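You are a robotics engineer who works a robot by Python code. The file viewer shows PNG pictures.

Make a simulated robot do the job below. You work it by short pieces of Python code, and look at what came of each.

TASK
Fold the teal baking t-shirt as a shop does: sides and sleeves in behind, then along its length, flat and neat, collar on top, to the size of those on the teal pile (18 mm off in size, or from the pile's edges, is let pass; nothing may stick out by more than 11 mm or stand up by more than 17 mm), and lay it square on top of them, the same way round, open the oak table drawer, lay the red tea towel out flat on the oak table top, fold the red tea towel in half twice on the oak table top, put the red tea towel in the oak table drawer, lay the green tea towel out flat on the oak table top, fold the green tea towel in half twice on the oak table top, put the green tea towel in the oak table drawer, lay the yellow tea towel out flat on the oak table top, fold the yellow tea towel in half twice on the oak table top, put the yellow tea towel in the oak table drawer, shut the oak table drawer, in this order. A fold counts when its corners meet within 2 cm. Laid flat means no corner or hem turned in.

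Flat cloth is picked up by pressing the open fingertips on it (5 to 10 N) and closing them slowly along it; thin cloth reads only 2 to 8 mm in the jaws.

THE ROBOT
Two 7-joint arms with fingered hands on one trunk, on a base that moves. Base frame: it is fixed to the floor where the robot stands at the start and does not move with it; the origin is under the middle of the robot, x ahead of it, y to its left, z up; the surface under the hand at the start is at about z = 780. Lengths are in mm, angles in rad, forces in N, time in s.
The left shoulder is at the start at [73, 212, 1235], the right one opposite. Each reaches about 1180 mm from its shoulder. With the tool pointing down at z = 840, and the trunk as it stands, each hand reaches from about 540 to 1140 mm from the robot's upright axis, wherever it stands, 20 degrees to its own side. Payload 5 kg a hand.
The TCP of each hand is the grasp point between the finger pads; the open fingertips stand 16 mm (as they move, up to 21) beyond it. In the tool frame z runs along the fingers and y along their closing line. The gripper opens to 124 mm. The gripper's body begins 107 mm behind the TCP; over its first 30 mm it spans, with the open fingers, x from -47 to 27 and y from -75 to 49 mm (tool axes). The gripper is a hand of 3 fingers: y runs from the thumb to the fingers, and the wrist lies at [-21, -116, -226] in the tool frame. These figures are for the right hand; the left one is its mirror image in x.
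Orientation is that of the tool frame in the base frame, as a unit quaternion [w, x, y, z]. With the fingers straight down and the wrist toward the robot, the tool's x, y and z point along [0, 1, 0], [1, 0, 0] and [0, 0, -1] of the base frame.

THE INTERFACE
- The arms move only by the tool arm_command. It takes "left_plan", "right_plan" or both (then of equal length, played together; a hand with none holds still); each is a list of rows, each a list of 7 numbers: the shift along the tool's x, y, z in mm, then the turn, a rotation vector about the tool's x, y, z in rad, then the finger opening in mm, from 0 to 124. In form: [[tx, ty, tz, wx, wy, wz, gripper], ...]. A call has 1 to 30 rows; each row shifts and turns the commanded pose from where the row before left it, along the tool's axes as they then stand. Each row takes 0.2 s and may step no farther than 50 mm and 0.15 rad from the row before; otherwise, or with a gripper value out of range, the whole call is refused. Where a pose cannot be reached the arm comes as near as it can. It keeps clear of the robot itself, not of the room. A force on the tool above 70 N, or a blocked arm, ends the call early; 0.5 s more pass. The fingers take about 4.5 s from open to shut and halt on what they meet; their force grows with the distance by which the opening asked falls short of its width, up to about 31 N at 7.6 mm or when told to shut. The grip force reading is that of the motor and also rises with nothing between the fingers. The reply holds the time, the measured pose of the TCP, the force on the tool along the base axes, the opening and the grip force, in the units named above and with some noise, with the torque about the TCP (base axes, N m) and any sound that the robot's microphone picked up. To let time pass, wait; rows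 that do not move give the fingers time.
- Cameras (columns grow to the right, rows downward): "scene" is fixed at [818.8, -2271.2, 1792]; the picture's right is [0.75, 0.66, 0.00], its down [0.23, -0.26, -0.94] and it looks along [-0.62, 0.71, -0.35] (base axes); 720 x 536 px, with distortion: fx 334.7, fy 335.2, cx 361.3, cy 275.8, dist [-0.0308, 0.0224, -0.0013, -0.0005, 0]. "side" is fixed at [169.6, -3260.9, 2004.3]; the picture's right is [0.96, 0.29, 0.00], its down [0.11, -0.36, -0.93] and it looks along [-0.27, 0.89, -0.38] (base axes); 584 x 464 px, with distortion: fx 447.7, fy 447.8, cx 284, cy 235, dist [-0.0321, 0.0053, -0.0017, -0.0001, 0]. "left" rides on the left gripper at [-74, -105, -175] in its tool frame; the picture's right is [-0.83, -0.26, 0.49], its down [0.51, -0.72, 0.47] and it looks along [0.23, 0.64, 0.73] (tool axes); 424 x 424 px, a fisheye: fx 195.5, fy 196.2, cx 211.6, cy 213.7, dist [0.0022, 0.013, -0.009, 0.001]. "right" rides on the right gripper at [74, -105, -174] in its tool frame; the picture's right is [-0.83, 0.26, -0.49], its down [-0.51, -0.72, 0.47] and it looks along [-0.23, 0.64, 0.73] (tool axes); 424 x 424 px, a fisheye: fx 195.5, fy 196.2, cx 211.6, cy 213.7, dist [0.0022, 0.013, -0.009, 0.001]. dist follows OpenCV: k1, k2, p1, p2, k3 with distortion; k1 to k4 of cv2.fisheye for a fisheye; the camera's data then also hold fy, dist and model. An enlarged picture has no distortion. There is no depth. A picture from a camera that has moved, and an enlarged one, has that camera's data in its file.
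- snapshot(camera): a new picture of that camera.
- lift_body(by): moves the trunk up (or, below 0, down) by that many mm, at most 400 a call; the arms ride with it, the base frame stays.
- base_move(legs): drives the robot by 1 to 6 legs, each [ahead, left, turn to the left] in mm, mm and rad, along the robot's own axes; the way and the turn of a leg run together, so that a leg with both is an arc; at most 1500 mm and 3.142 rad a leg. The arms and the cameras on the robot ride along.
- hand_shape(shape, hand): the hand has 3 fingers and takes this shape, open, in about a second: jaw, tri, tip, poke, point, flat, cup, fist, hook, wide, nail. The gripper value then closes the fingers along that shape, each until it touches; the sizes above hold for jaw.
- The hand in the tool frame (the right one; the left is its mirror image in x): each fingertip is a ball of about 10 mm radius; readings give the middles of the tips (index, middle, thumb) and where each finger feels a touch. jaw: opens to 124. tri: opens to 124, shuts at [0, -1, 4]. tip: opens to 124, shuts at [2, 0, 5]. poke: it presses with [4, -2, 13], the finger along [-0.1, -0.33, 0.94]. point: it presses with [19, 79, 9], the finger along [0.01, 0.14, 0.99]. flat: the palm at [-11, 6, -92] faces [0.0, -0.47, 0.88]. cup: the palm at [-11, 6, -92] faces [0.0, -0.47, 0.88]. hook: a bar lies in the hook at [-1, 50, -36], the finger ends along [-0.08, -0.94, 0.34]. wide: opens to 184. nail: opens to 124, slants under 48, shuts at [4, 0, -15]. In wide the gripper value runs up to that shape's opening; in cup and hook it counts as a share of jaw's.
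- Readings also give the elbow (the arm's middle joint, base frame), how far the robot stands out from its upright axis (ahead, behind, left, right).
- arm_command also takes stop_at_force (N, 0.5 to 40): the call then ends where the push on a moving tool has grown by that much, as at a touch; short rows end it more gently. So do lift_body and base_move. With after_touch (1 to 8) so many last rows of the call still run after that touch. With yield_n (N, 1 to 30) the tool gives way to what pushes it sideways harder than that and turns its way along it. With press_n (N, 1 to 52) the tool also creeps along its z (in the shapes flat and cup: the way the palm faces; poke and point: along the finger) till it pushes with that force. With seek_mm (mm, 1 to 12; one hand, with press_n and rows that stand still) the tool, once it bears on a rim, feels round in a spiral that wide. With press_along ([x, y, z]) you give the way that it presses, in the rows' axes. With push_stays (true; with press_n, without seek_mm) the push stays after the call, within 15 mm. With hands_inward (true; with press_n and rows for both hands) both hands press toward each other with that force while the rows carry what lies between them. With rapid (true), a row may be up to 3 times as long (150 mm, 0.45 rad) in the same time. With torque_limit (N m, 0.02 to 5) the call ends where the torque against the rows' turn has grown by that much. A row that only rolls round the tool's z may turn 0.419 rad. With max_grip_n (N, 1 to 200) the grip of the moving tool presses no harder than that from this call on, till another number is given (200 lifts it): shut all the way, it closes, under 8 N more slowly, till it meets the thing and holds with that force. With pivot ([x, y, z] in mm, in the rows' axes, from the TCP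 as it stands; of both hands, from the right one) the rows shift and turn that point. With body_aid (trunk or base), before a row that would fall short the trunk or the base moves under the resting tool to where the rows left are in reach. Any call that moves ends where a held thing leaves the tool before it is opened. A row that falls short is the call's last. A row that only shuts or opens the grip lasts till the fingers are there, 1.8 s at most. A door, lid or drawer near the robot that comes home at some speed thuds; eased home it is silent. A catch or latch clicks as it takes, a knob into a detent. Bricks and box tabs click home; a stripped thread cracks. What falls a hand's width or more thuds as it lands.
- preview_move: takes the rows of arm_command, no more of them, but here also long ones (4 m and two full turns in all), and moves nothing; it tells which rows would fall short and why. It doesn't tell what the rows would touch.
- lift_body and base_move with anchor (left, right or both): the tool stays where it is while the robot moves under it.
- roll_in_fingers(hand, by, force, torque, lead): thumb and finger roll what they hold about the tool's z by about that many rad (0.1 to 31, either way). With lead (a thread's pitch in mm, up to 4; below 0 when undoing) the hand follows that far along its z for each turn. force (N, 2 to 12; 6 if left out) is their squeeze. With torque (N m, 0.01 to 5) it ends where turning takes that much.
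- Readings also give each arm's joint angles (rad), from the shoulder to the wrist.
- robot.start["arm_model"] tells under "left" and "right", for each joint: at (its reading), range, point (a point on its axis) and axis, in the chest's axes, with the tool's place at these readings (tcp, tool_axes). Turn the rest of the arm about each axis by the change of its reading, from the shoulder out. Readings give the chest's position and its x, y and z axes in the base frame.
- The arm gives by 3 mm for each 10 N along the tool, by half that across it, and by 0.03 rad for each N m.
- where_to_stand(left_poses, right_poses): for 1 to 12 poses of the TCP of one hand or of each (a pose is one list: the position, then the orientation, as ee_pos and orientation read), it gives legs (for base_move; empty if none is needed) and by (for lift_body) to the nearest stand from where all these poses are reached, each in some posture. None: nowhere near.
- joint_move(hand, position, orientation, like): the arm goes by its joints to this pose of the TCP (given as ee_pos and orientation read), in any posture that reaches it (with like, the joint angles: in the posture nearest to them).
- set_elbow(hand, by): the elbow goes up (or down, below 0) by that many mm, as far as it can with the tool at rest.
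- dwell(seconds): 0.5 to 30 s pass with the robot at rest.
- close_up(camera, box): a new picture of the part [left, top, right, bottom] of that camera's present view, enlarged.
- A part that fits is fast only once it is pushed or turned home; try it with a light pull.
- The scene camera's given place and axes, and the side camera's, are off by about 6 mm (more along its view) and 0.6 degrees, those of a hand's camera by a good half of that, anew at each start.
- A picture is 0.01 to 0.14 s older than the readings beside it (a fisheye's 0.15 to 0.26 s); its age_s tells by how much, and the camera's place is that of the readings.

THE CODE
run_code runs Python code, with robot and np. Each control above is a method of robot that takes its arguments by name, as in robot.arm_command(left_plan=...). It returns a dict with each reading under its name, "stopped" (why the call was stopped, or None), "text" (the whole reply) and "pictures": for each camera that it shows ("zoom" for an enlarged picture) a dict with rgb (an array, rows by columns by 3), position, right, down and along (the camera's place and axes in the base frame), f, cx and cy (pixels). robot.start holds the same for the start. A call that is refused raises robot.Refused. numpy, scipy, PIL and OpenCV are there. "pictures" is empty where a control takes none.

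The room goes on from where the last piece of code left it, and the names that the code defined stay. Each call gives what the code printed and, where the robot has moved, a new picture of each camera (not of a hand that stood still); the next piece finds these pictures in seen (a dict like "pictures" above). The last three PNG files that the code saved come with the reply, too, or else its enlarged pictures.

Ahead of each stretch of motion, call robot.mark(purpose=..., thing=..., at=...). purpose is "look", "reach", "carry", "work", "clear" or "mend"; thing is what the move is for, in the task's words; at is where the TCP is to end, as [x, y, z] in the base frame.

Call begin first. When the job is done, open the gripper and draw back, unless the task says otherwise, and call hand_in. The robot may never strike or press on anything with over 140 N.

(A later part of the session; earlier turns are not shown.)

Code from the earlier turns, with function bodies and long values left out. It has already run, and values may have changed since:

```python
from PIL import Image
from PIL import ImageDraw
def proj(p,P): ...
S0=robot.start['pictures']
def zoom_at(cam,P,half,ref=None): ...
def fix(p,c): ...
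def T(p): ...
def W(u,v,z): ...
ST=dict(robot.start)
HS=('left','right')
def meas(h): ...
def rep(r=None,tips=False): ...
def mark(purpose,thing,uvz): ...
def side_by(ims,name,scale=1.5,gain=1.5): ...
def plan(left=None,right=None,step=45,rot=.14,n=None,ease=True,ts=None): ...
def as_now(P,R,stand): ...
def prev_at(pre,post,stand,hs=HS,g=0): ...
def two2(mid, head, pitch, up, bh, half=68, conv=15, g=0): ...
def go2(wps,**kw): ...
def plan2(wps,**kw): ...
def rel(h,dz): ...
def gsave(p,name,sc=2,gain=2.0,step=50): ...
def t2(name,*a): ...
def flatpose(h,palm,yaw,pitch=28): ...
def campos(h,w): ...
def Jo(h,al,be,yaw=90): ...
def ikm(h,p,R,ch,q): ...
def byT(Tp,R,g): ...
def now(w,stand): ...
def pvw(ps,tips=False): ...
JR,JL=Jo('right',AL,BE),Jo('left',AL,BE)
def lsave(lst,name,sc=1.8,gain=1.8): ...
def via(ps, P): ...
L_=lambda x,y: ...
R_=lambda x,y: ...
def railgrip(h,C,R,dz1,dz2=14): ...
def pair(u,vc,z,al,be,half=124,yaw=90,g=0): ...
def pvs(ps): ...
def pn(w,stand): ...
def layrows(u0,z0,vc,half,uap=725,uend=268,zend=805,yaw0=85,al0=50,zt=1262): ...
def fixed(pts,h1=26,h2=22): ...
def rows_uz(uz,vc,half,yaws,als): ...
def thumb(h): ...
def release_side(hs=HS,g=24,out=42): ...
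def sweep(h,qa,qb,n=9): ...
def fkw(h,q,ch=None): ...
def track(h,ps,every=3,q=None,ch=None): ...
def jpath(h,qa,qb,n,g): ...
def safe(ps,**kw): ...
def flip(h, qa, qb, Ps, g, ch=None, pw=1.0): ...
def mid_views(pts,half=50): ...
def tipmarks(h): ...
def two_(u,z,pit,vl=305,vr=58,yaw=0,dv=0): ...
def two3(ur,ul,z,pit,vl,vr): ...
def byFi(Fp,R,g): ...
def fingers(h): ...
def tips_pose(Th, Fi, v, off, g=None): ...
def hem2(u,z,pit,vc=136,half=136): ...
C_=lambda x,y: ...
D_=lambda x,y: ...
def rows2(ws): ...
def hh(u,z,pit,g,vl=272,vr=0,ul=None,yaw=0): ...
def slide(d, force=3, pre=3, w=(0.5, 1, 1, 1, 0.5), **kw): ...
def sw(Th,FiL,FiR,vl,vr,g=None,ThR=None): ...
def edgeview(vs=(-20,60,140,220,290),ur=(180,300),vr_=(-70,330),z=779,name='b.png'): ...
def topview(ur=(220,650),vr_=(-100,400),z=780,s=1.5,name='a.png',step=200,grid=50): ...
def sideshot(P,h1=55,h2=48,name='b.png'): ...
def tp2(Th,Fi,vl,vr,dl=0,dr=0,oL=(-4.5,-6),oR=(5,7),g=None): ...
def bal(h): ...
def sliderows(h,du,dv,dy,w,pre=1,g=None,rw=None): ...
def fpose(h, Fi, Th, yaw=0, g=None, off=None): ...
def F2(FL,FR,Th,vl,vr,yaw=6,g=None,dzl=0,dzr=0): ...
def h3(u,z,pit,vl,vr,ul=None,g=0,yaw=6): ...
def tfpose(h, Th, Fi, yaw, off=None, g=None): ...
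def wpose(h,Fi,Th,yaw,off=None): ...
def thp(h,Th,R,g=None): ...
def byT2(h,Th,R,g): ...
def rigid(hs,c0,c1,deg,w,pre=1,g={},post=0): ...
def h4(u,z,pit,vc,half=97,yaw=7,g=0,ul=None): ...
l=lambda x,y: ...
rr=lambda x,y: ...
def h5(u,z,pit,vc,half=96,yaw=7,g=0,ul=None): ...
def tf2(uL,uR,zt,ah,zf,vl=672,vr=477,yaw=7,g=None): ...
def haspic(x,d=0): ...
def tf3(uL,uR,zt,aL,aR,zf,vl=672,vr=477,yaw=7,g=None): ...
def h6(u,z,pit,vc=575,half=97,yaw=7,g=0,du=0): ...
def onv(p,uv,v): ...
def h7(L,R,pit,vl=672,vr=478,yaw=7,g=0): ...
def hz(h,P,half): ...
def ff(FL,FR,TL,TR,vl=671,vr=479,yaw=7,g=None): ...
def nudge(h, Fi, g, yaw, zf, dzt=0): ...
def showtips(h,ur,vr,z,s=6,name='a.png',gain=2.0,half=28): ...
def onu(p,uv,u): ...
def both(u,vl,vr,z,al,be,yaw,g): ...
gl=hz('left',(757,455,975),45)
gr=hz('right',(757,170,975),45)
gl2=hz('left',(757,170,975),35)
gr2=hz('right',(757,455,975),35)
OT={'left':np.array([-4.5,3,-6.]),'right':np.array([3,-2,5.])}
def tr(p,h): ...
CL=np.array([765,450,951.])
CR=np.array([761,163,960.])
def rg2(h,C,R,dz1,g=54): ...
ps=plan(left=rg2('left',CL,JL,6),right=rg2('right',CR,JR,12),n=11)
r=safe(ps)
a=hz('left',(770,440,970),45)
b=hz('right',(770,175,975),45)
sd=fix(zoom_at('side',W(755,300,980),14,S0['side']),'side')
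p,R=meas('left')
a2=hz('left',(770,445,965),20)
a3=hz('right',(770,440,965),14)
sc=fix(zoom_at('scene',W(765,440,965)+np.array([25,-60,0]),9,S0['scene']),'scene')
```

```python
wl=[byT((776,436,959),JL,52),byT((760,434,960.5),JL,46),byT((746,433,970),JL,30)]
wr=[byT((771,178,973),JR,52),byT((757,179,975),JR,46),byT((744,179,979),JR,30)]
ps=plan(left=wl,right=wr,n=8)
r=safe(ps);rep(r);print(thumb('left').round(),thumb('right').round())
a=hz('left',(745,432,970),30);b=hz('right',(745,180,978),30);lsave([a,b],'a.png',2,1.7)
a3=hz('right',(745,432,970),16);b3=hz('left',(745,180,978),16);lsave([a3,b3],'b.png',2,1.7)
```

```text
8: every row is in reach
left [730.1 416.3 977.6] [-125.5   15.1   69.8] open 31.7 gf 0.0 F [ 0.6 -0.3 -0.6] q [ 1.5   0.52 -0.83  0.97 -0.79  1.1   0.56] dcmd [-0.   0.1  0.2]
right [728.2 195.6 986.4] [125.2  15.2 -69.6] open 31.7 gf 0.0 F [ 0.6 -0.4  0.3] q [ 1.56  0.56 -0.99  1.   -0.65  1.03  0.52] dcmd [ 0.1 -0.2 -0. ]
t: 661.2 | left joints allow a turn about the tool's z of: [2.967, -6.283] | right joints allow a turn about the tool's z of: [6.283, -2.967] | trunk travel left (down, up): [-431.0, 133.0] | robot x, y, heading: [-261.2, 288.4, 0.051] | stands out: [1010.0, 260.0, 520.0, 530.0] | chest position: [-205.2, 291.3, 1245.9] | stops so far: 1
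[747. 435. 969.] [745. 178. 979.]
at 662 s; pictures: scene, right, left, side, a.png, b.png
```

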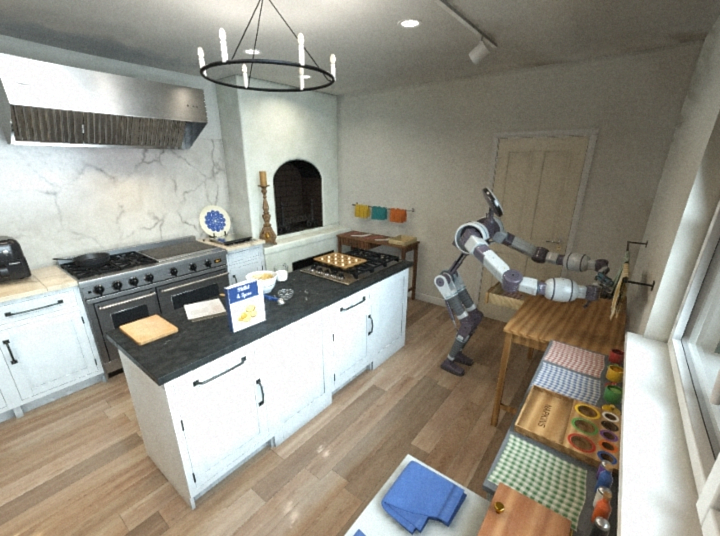

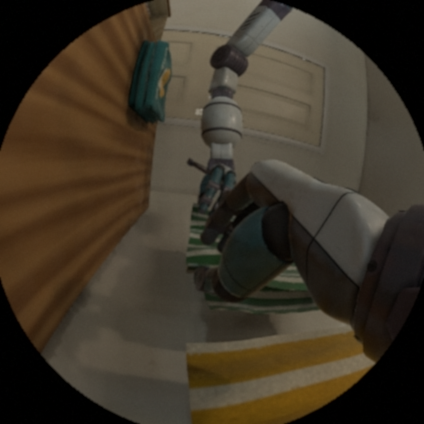

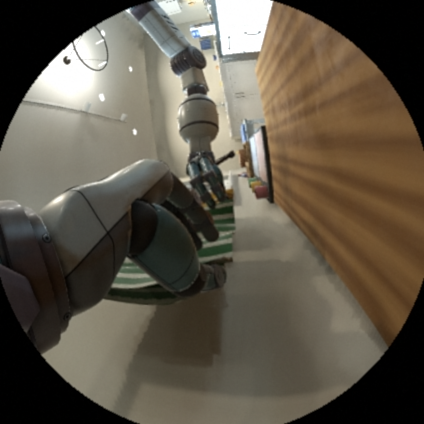

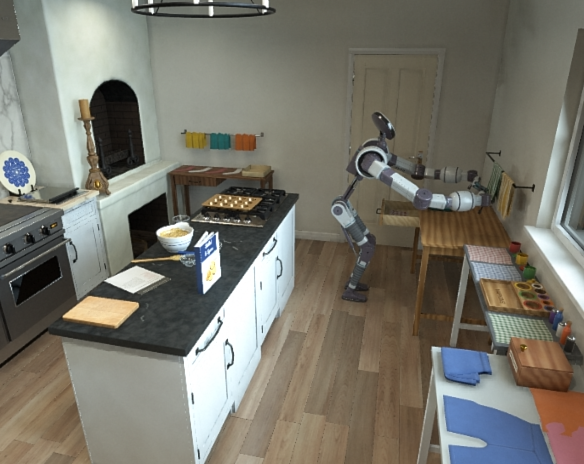

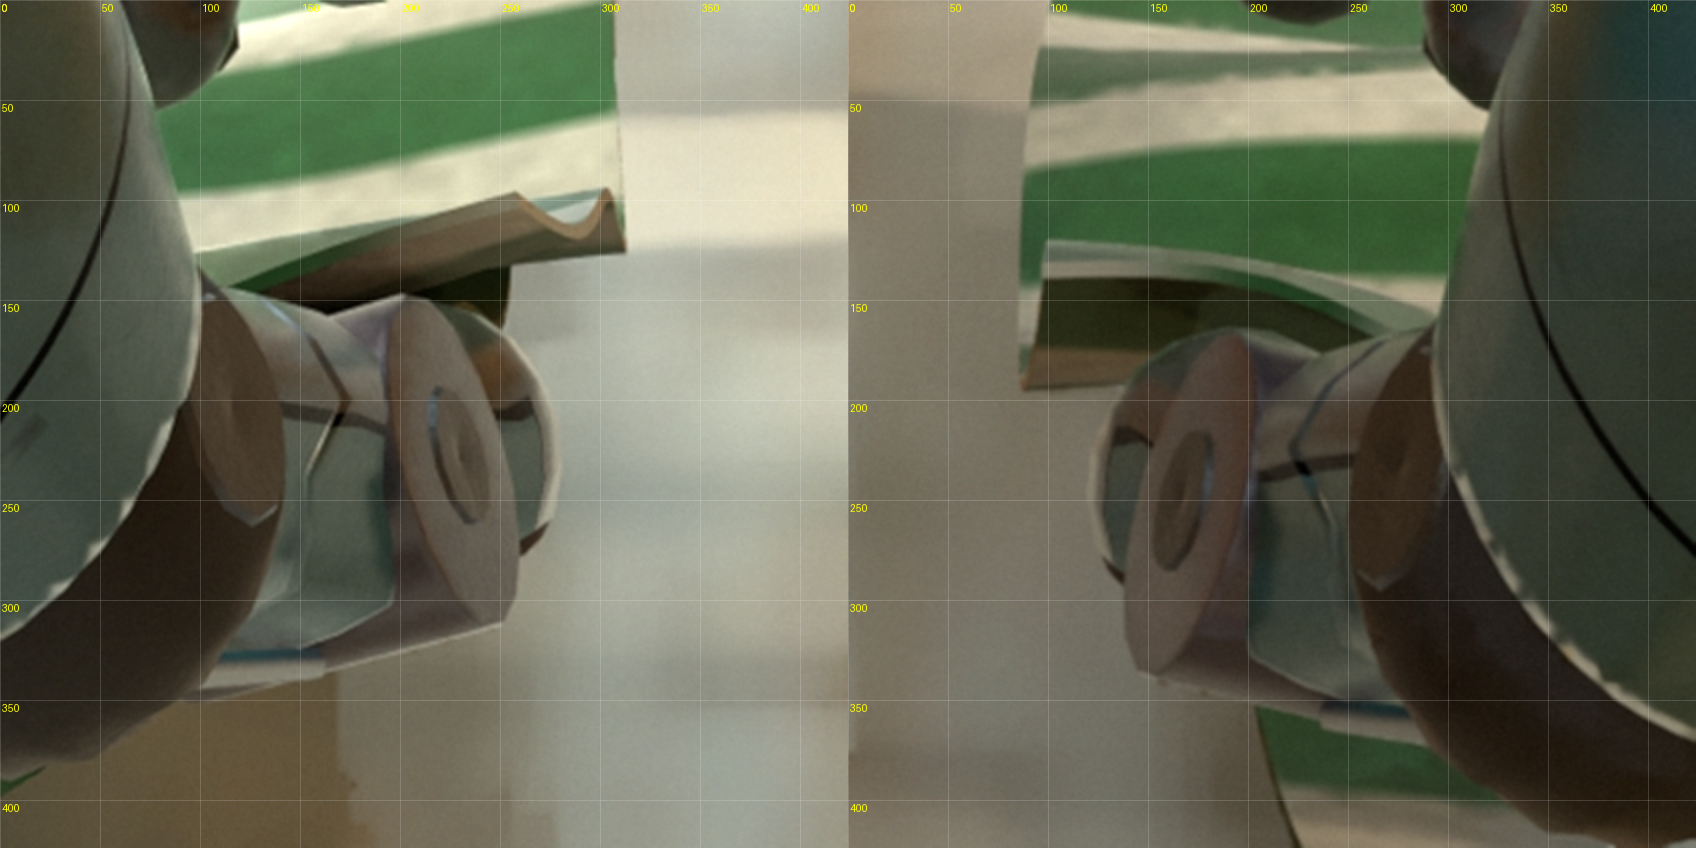

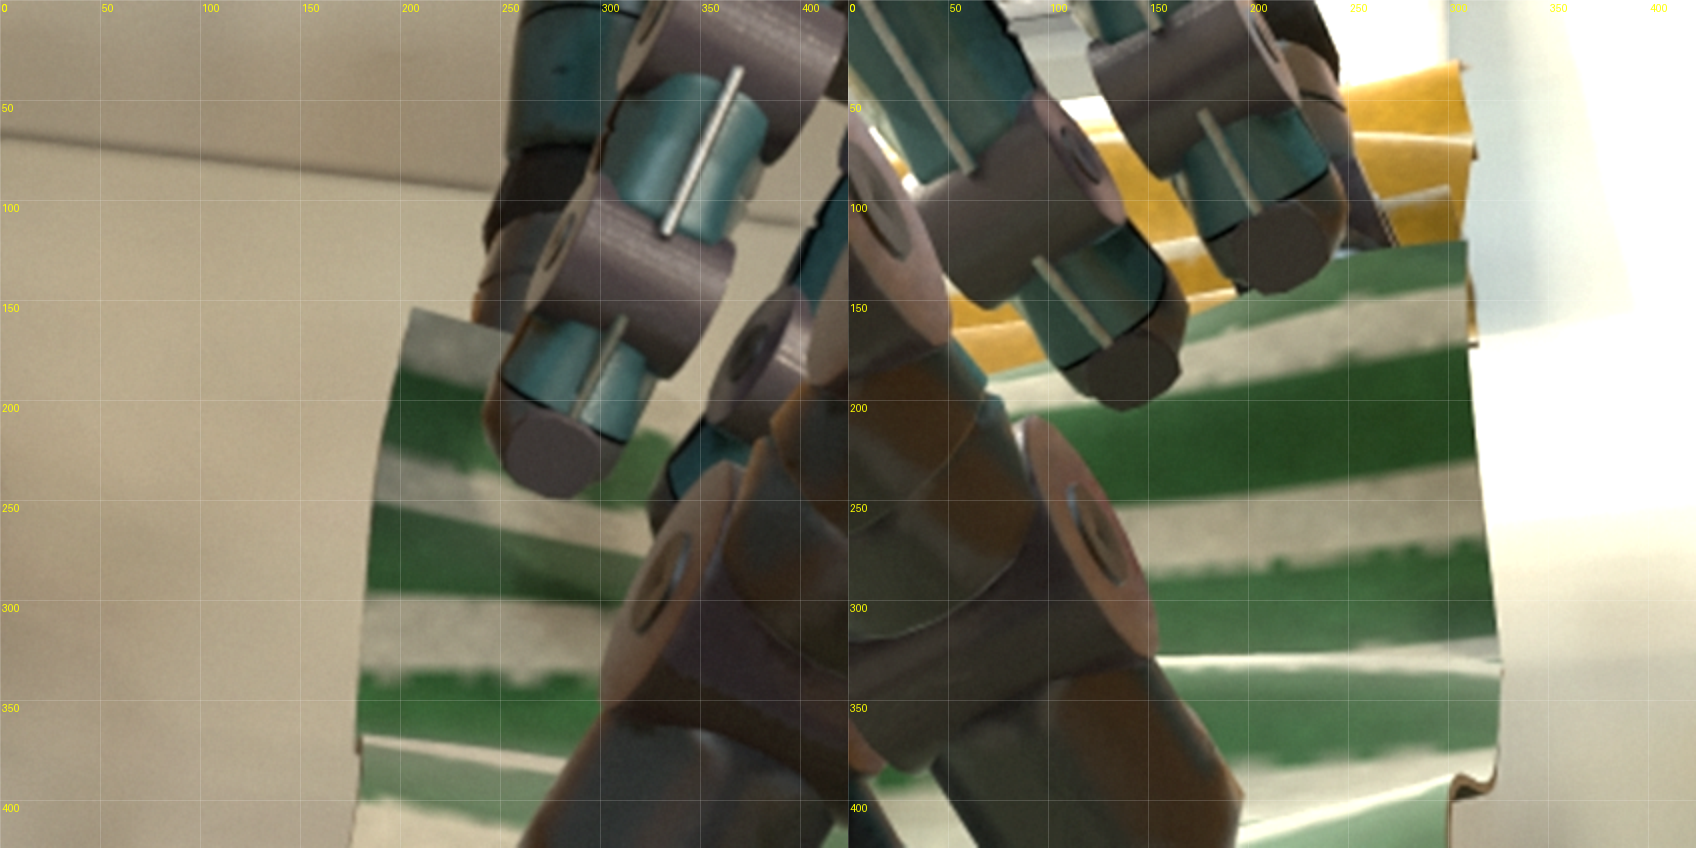

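```python
a=hz('left',(750,440,1010),70)
im=gsave(a,None,2.2,2.0);I=Image.fromarray(im);D=ImageDraw.Draw(I)
for P in [(779,450,969),(779,450,1020),(779,450,1080),(772,436,966)]:
    x,y=proj(a,W(*P))*2.2;D.ellipse([x-5,y-5,x+5,y+5],outline=(255,0,0),width=2)
I.save('a.png')
sc=fix(zoom_at('scene',W(765,440,965)+np.array([25,-60,0]),9,S0['scene']),'scene');sd=fix(zoom_at('side',W(755,400,1000),12,S0['side']),'side');side_by([sc,sd],'b.png',1.3,1.5)
```

```text
at 662 s; pictures: a.png, b.png
```

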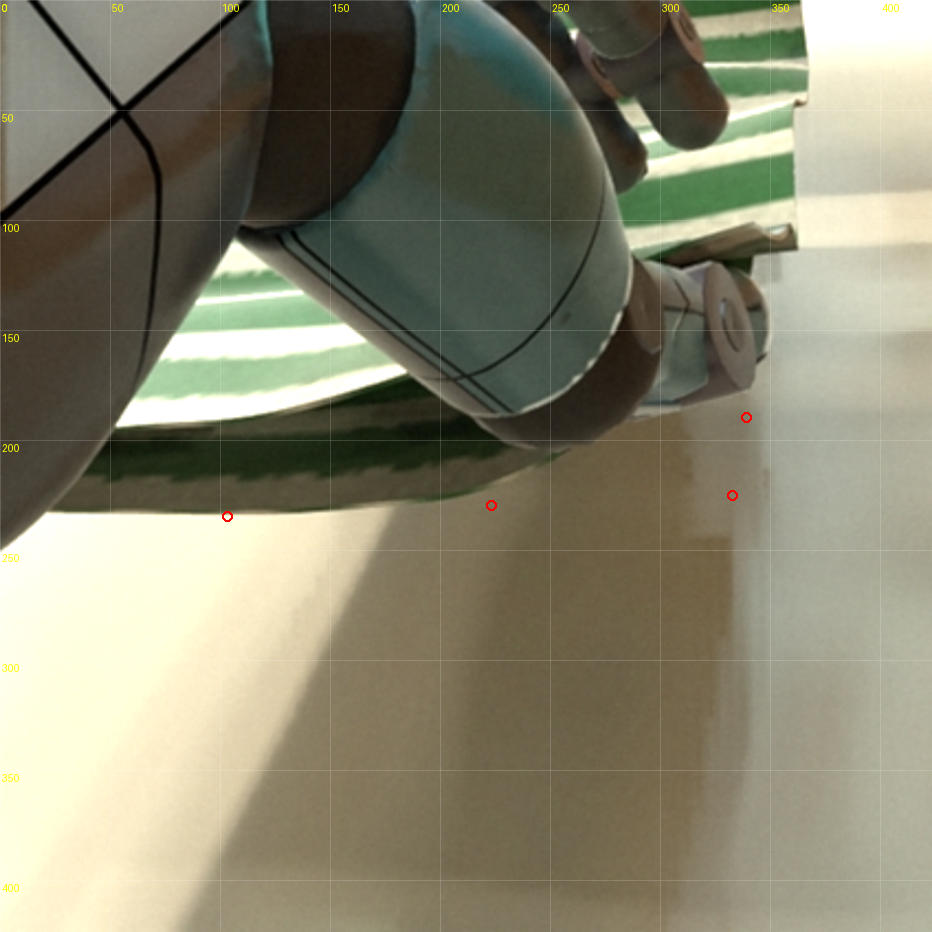

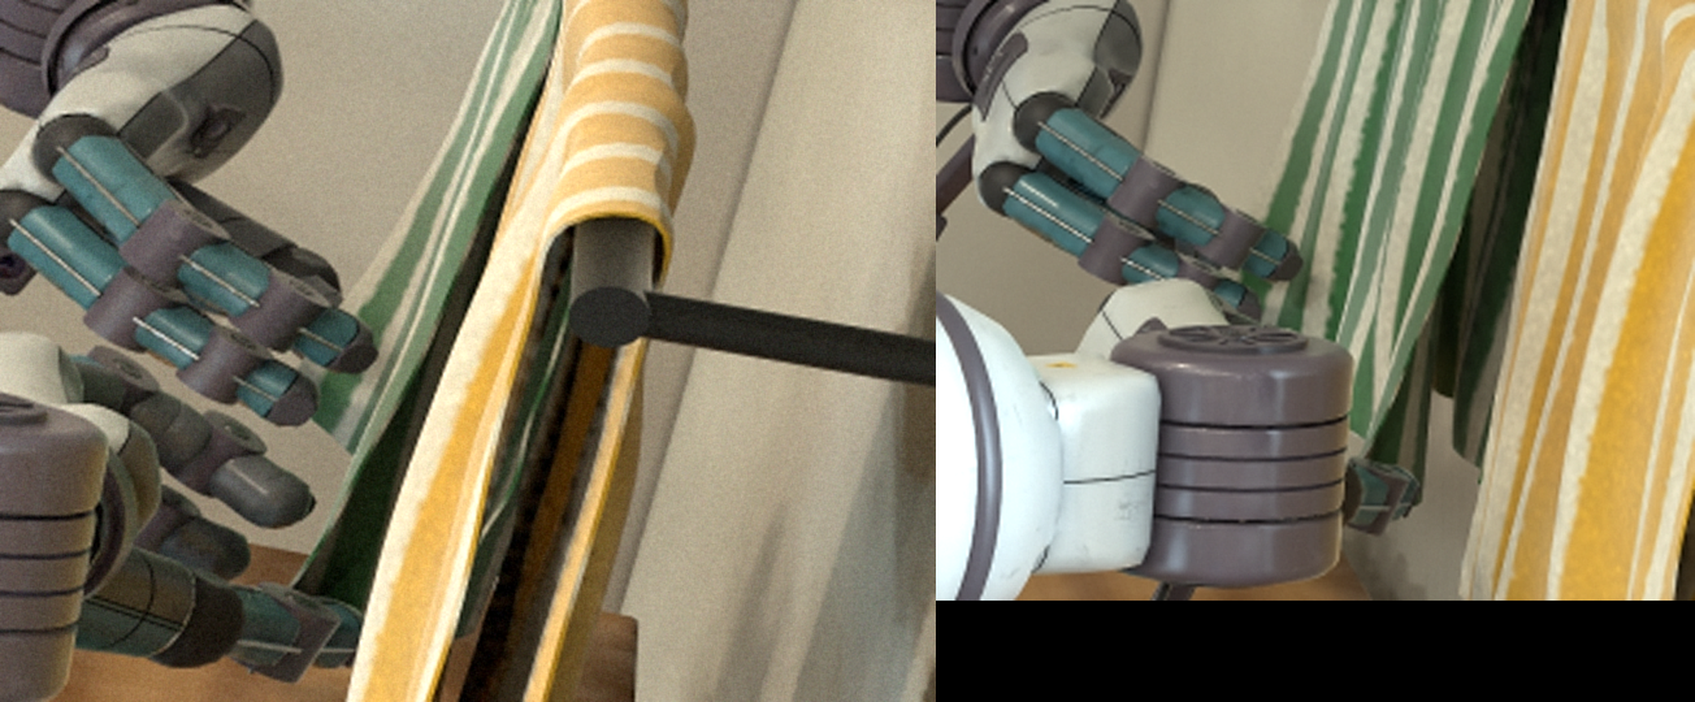

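```python
wl=[byT((735,437,963),JL,30),byT((720,440,963),JL,30)]
wr=[byT((738,180,980),JR,14),byT((730,180,981),JR,0)]
ps=plan(left=wl,right=wr,n=8)
r=safe(ps,max_grip_n=16);rep(r);print(thumb('left').round(),thumb('right').round())
a=hz('left',(735,440,1000),70);b=hz('left',(725,435,965),28);lsave([a,b],'a.png',2,1.8)
a3=hz('right',(725,435,970),16);b3=hz('right',(730,180,980),35);lsave([a3,b3],'b.png',2,1.7)
```

```text
8: every row is in reach
left [704.2 423.5 971.3] [-125.5   15.1   69.8] open 30.9 gf 0.1 F [ 0.4 -0.1 -0.8] q [ 1.45  0.58 -0.82  1.09 -0.78  1.06  0.58] dcmd [0.1 0.2 0.9]
right [722.6 185.6 984.8] [125.2  15.2 -69.6] open 5.8 gf 14.7 F [ 0.6 -0.4  0.3] q [ 1.55  0.58 -0.98  1.02 -0.64  1.03  0.52] dcmd [0.1 0.6 0.3]
t: 663.6 | left joints allow a turn about the tool's z of: [2.967, -5.411] | right joints allow a turn about the tool's z of: [6.283, -2.967] | trunk travel left (down, up): [-431.0, 133.0] | robot x, y, heading: [-261.2, 288.4, 0.051] | stands out: [980.0, 260.0, 540.0, 540.0] | chest position: [-205.2, 291.2, 1245.9] | stops so far: 1
[720. 442. 962.] [728. 180. 983.]
at 664 s; pictures: scene, right, left, side, a.png, b.png
```

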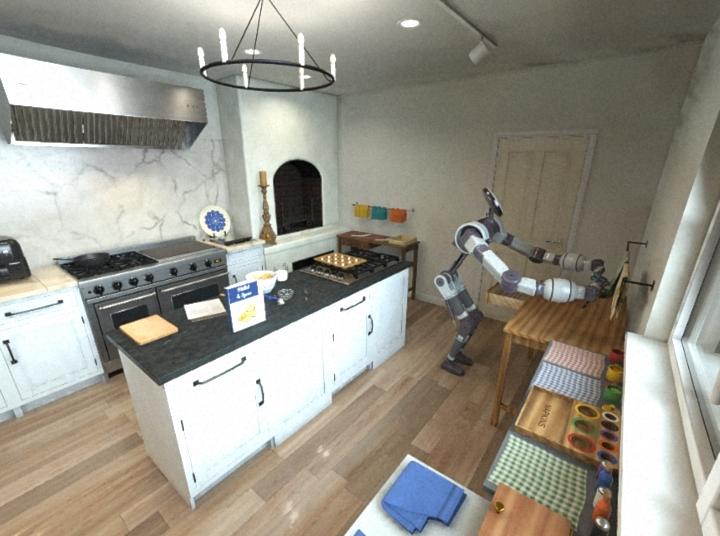

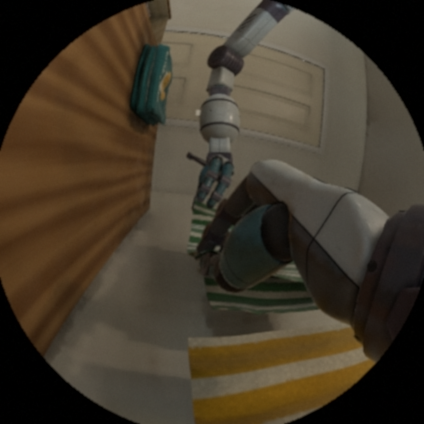

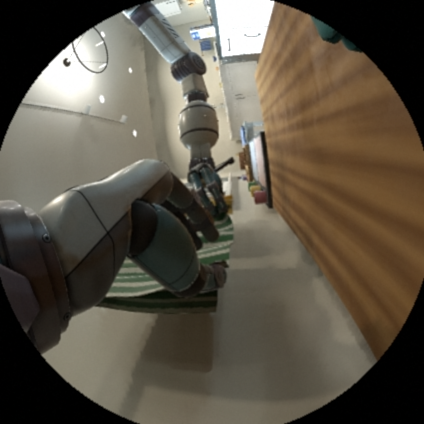

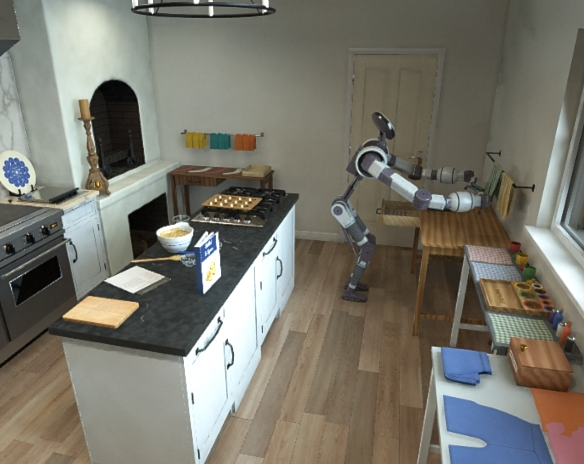

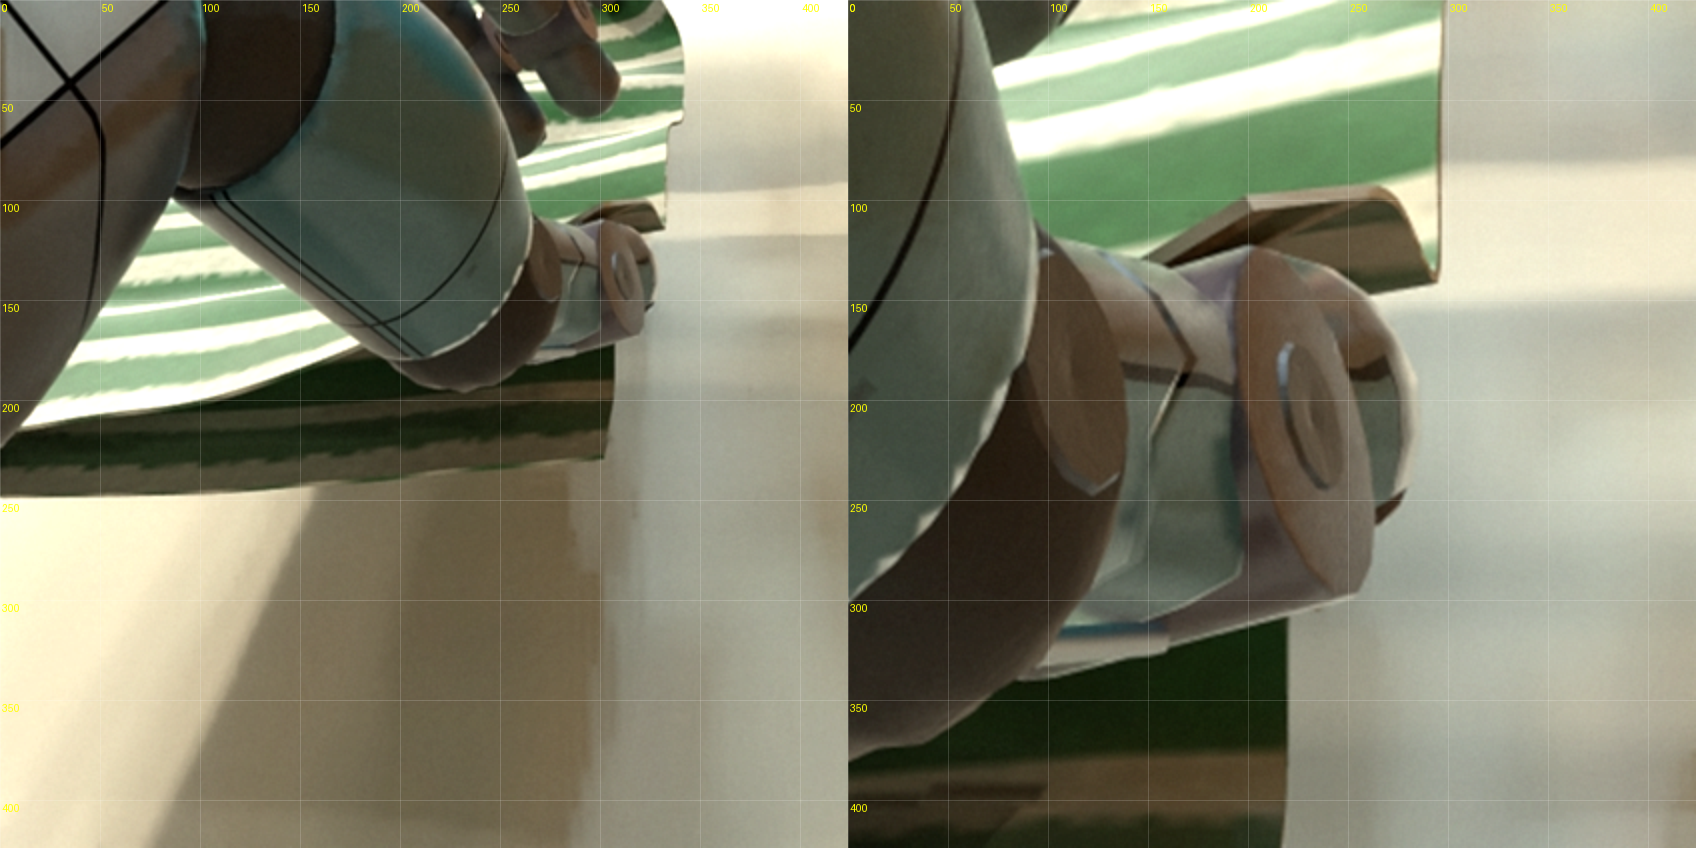

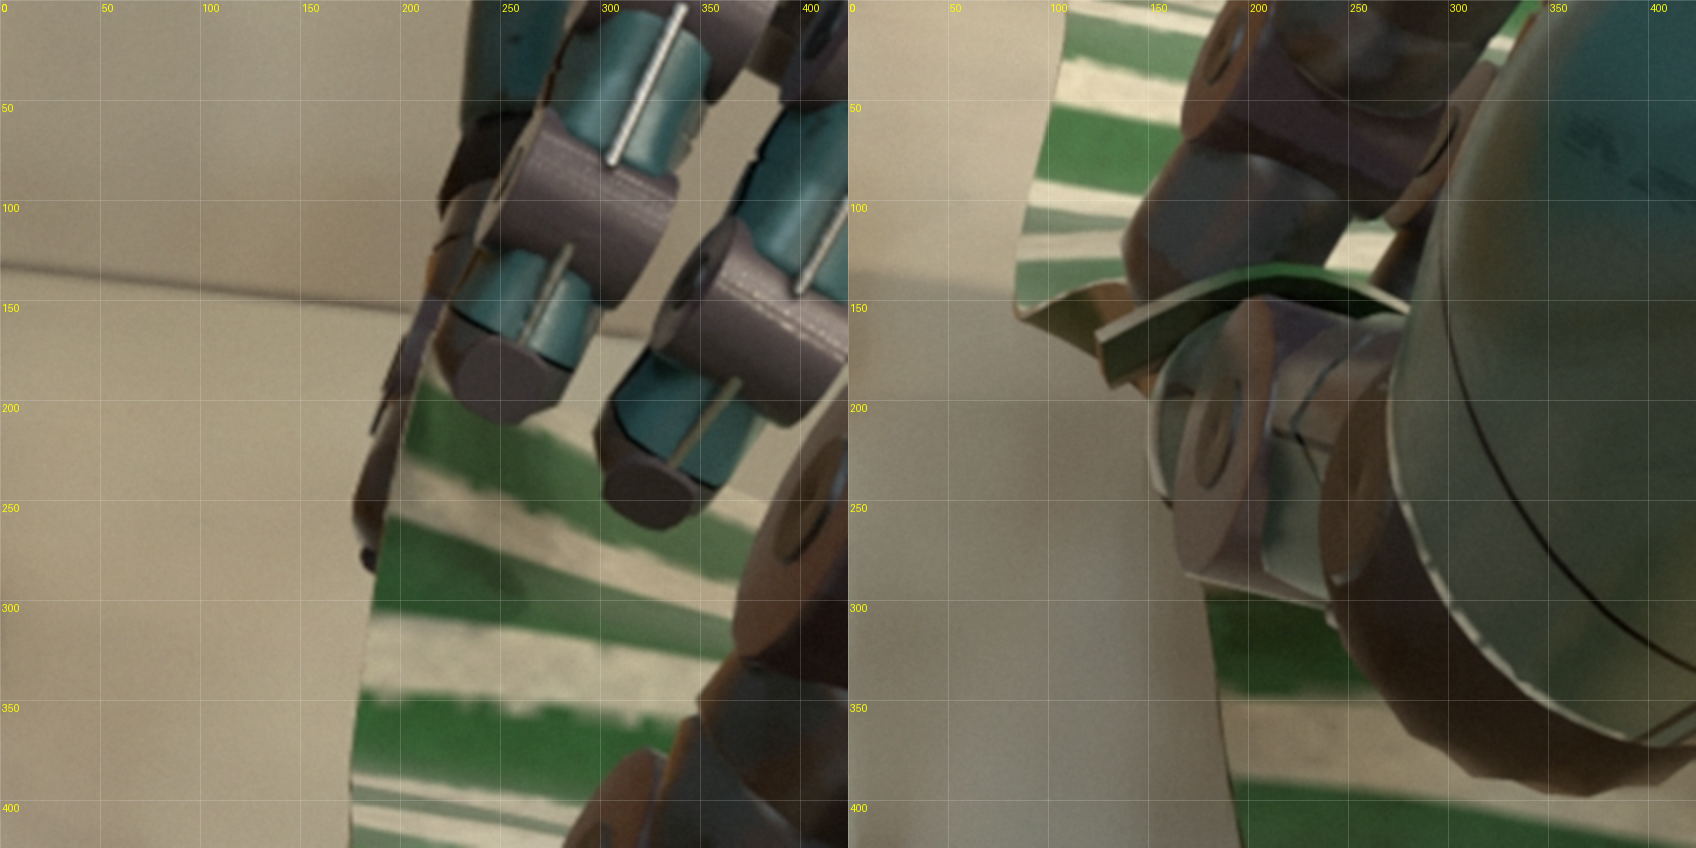

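```python
wl=[byT((727,436,972),JL,28),byT((729,434,979),JL,18),byT((729,434,979),JL,0)]
ps=plan(left=wl,n=9,ts=[0,.3,.6,1]);ps['left']+=[ps['left'][-1]]
r=safe(ps,max_grip_n=16);rep(r);print(thumb('left').round(),thumb('right').round())
a=hz('left',(735,440,1000),70);b=hz('left',(722,430,978),30);lsave([a,b],'a.png',2,1.8)
a3=hz('right',(725,435,975),16);b3=hz('left',(730,180,980),16);lsave([a3,b3],'b.png',2,1.7)
```

```text
10: every row is in reach
left [721.  429.4 982.7] [-125.5   15.1   69.8] open 0.0 gf 7.0 F [ 0.7 -0.4 -0.3] q [ 1.49  0.56 -0.82  1.01 -0.78  1.1   0.57] dcmd [-0.4  0.3  0.2]
right [722.6 185.7 984.8] [125.2  15.2 -69.6] open 5.1 gf 15.8 F [ 0.6 -0.3  0.3] q [ 1.55  0.58 -0.98  1.02 -0.64  1.03  0.52] dcmd [0.1 0.7 0.3]
t: 668.1 | left joints allow a turn about the tool's z of: [2.967, -5.411] | trunk travel left (down, up): [-431.0, 133.0] | robot x, y, heading: [-261.2, 288.4, 0.051] | stands out: [1000.0, 260.0, 530.0, 540.0] | chest position: [-205.4, 291.3, 1245.9] | stops so far: 1
[731. 436. 977.] [727. 180. 984.]
at 669 s; pictures: scene, left, side, a.png, b.png
```

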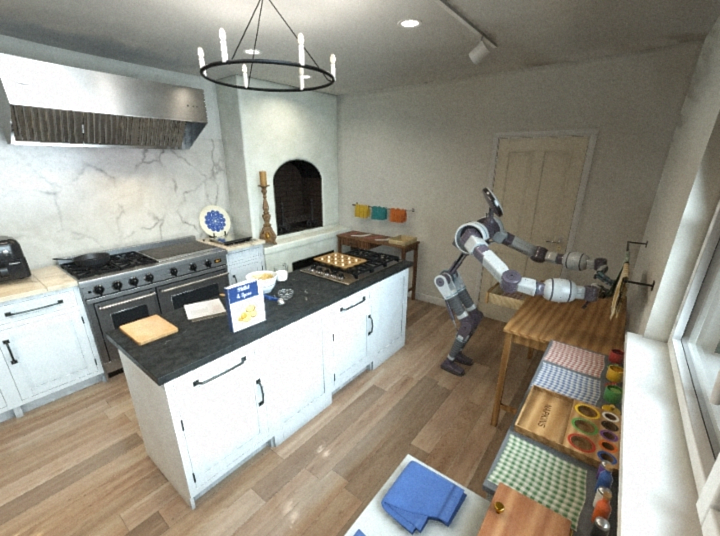

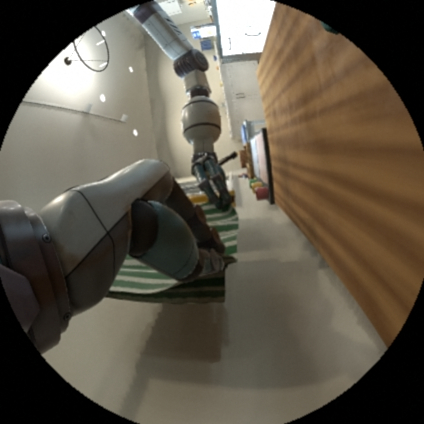

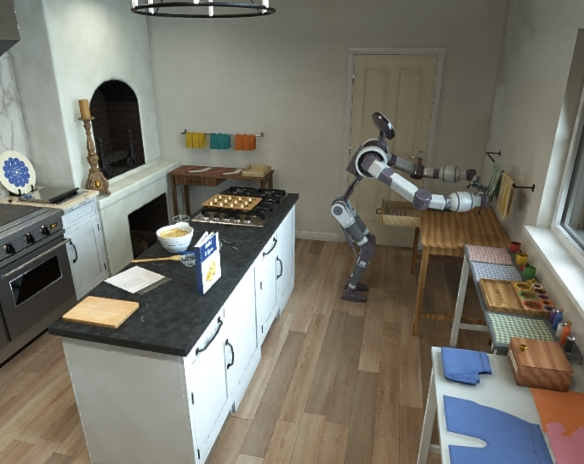

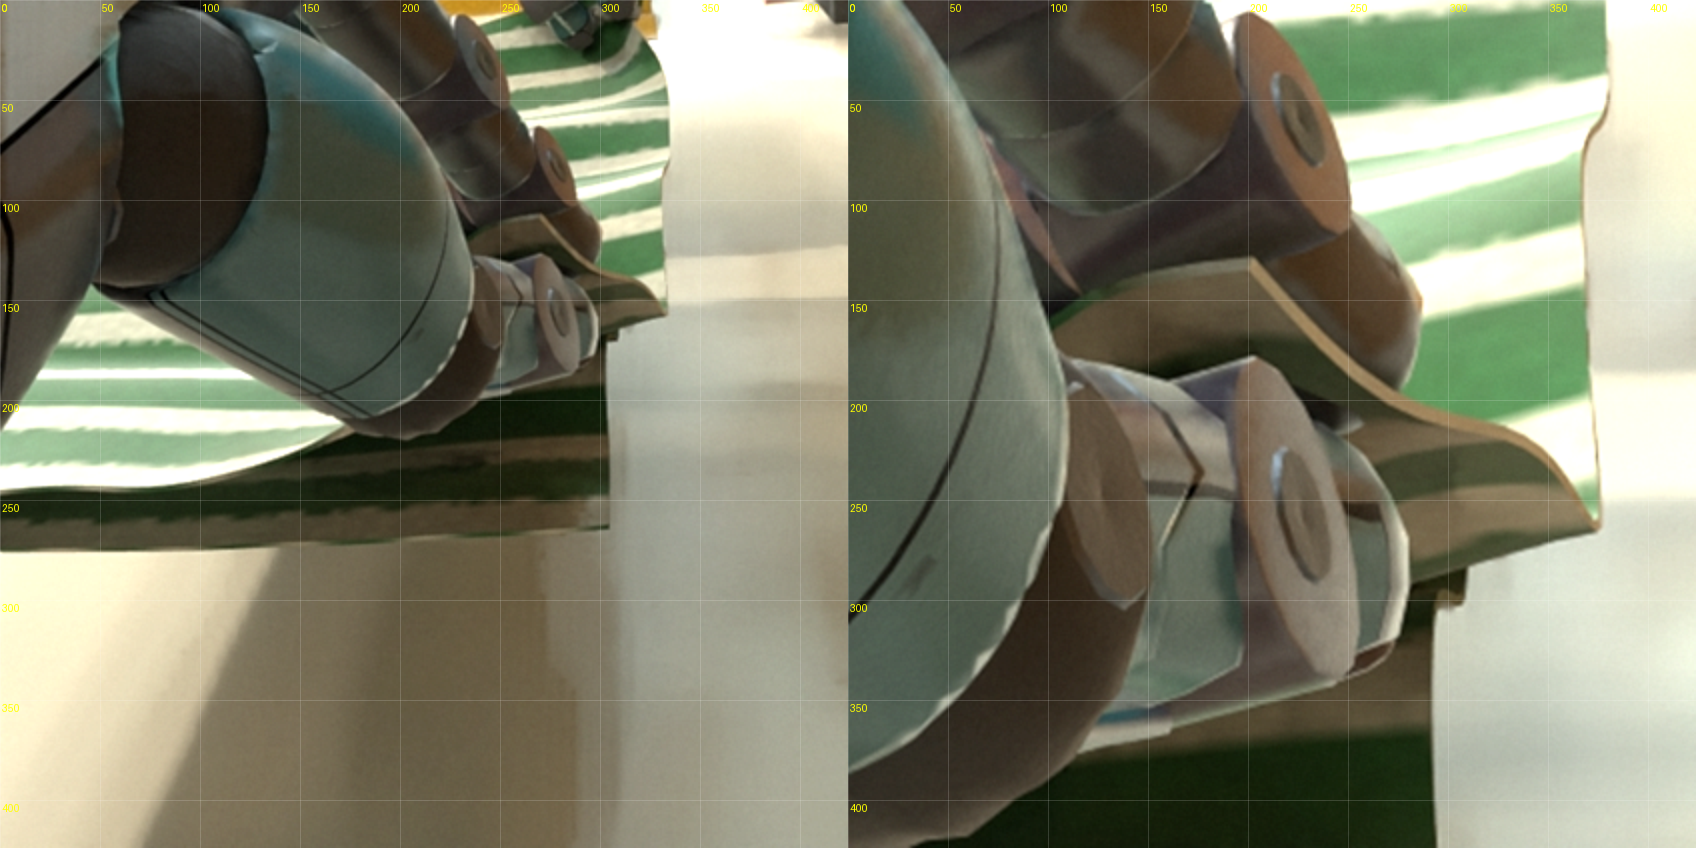

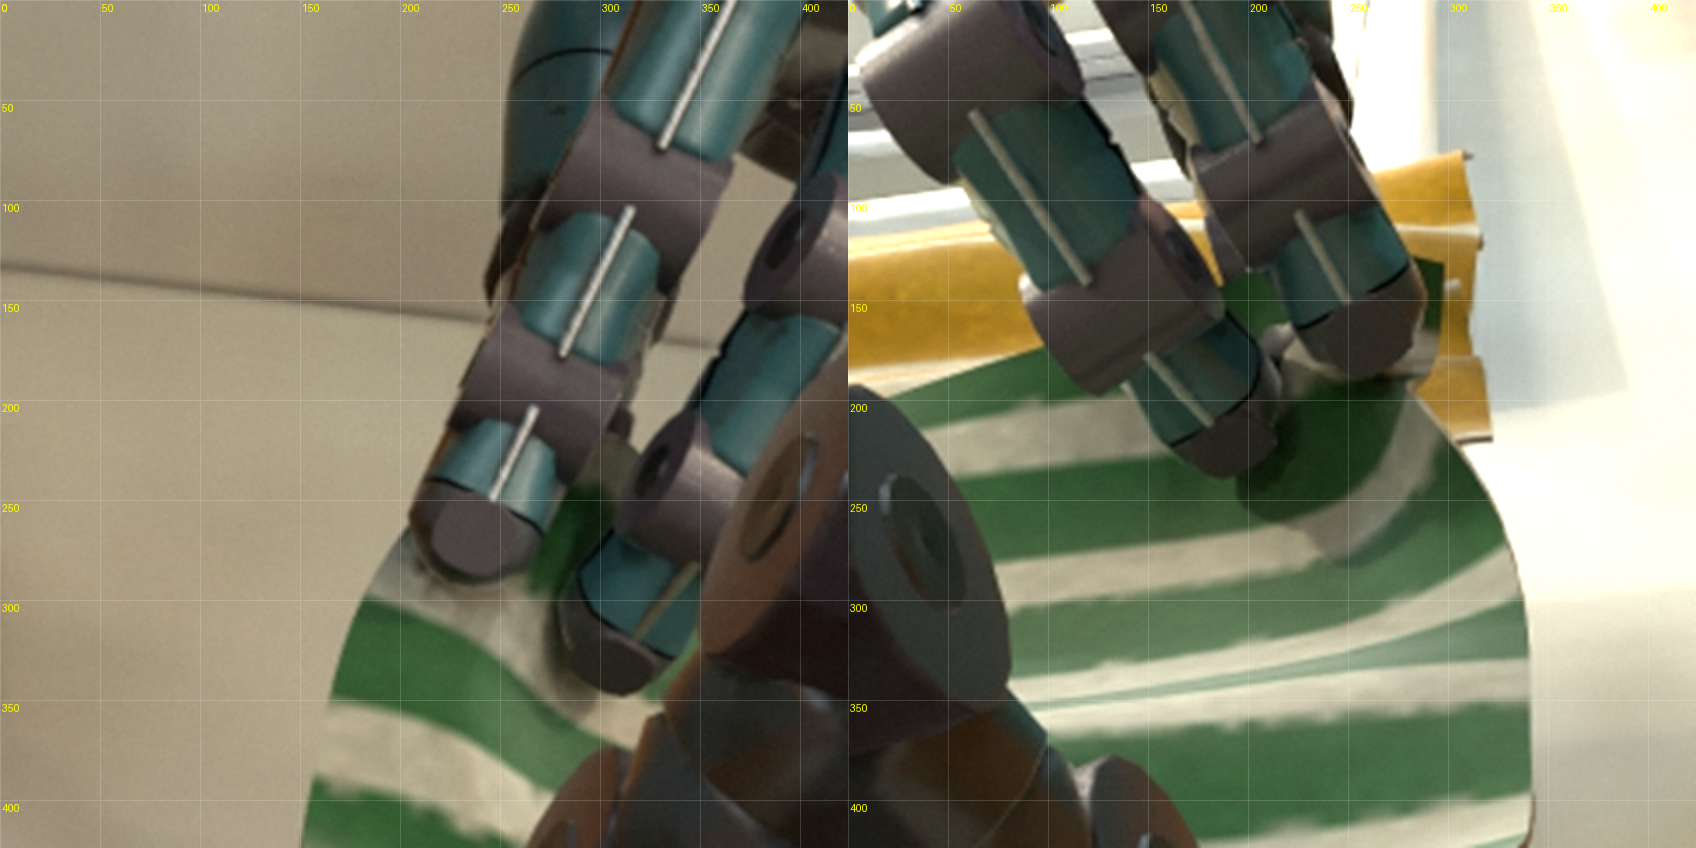

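```python
for h in HS:
    t=np.array(ST[h+'_fingertips']);print(h,t.tolist(),np.linalg.norm(t[0]-t[2]).round(1),np.linalg.norm(t[1]-t[2]).round(1),ST.get(h+'_touch'))
b=hz('left',(726,428,978),14);lsave([b],'a.png',2.4,2.3)
sc=fix(zoom_at('scene',W(725,430,980)+np.array([25,-60,0]),7,S0['scene']),'scene');sd=fix(zoom_at('side',W(725,430,980),7,S0['side']),'side');side_by([sc,sd],'b.png',1.3,1.6)
```

```text
left [[-9.0, 4.9, 6.2], [16.1, 2.8, 6.0], [-0.4, -12.2, 5.0]] 19.2 22.3 [None, [16.6, 59.9, -72.2], None]
right [[8.5, 7.1, 3.1], [-16.5, 5.9, 1.4], [-1.2, -6.8, 0.1]] 17.2 19.9 [None, [-17.1, 63.0, 15.8], None]
at 669 s; pictures: a.png, b.png
```

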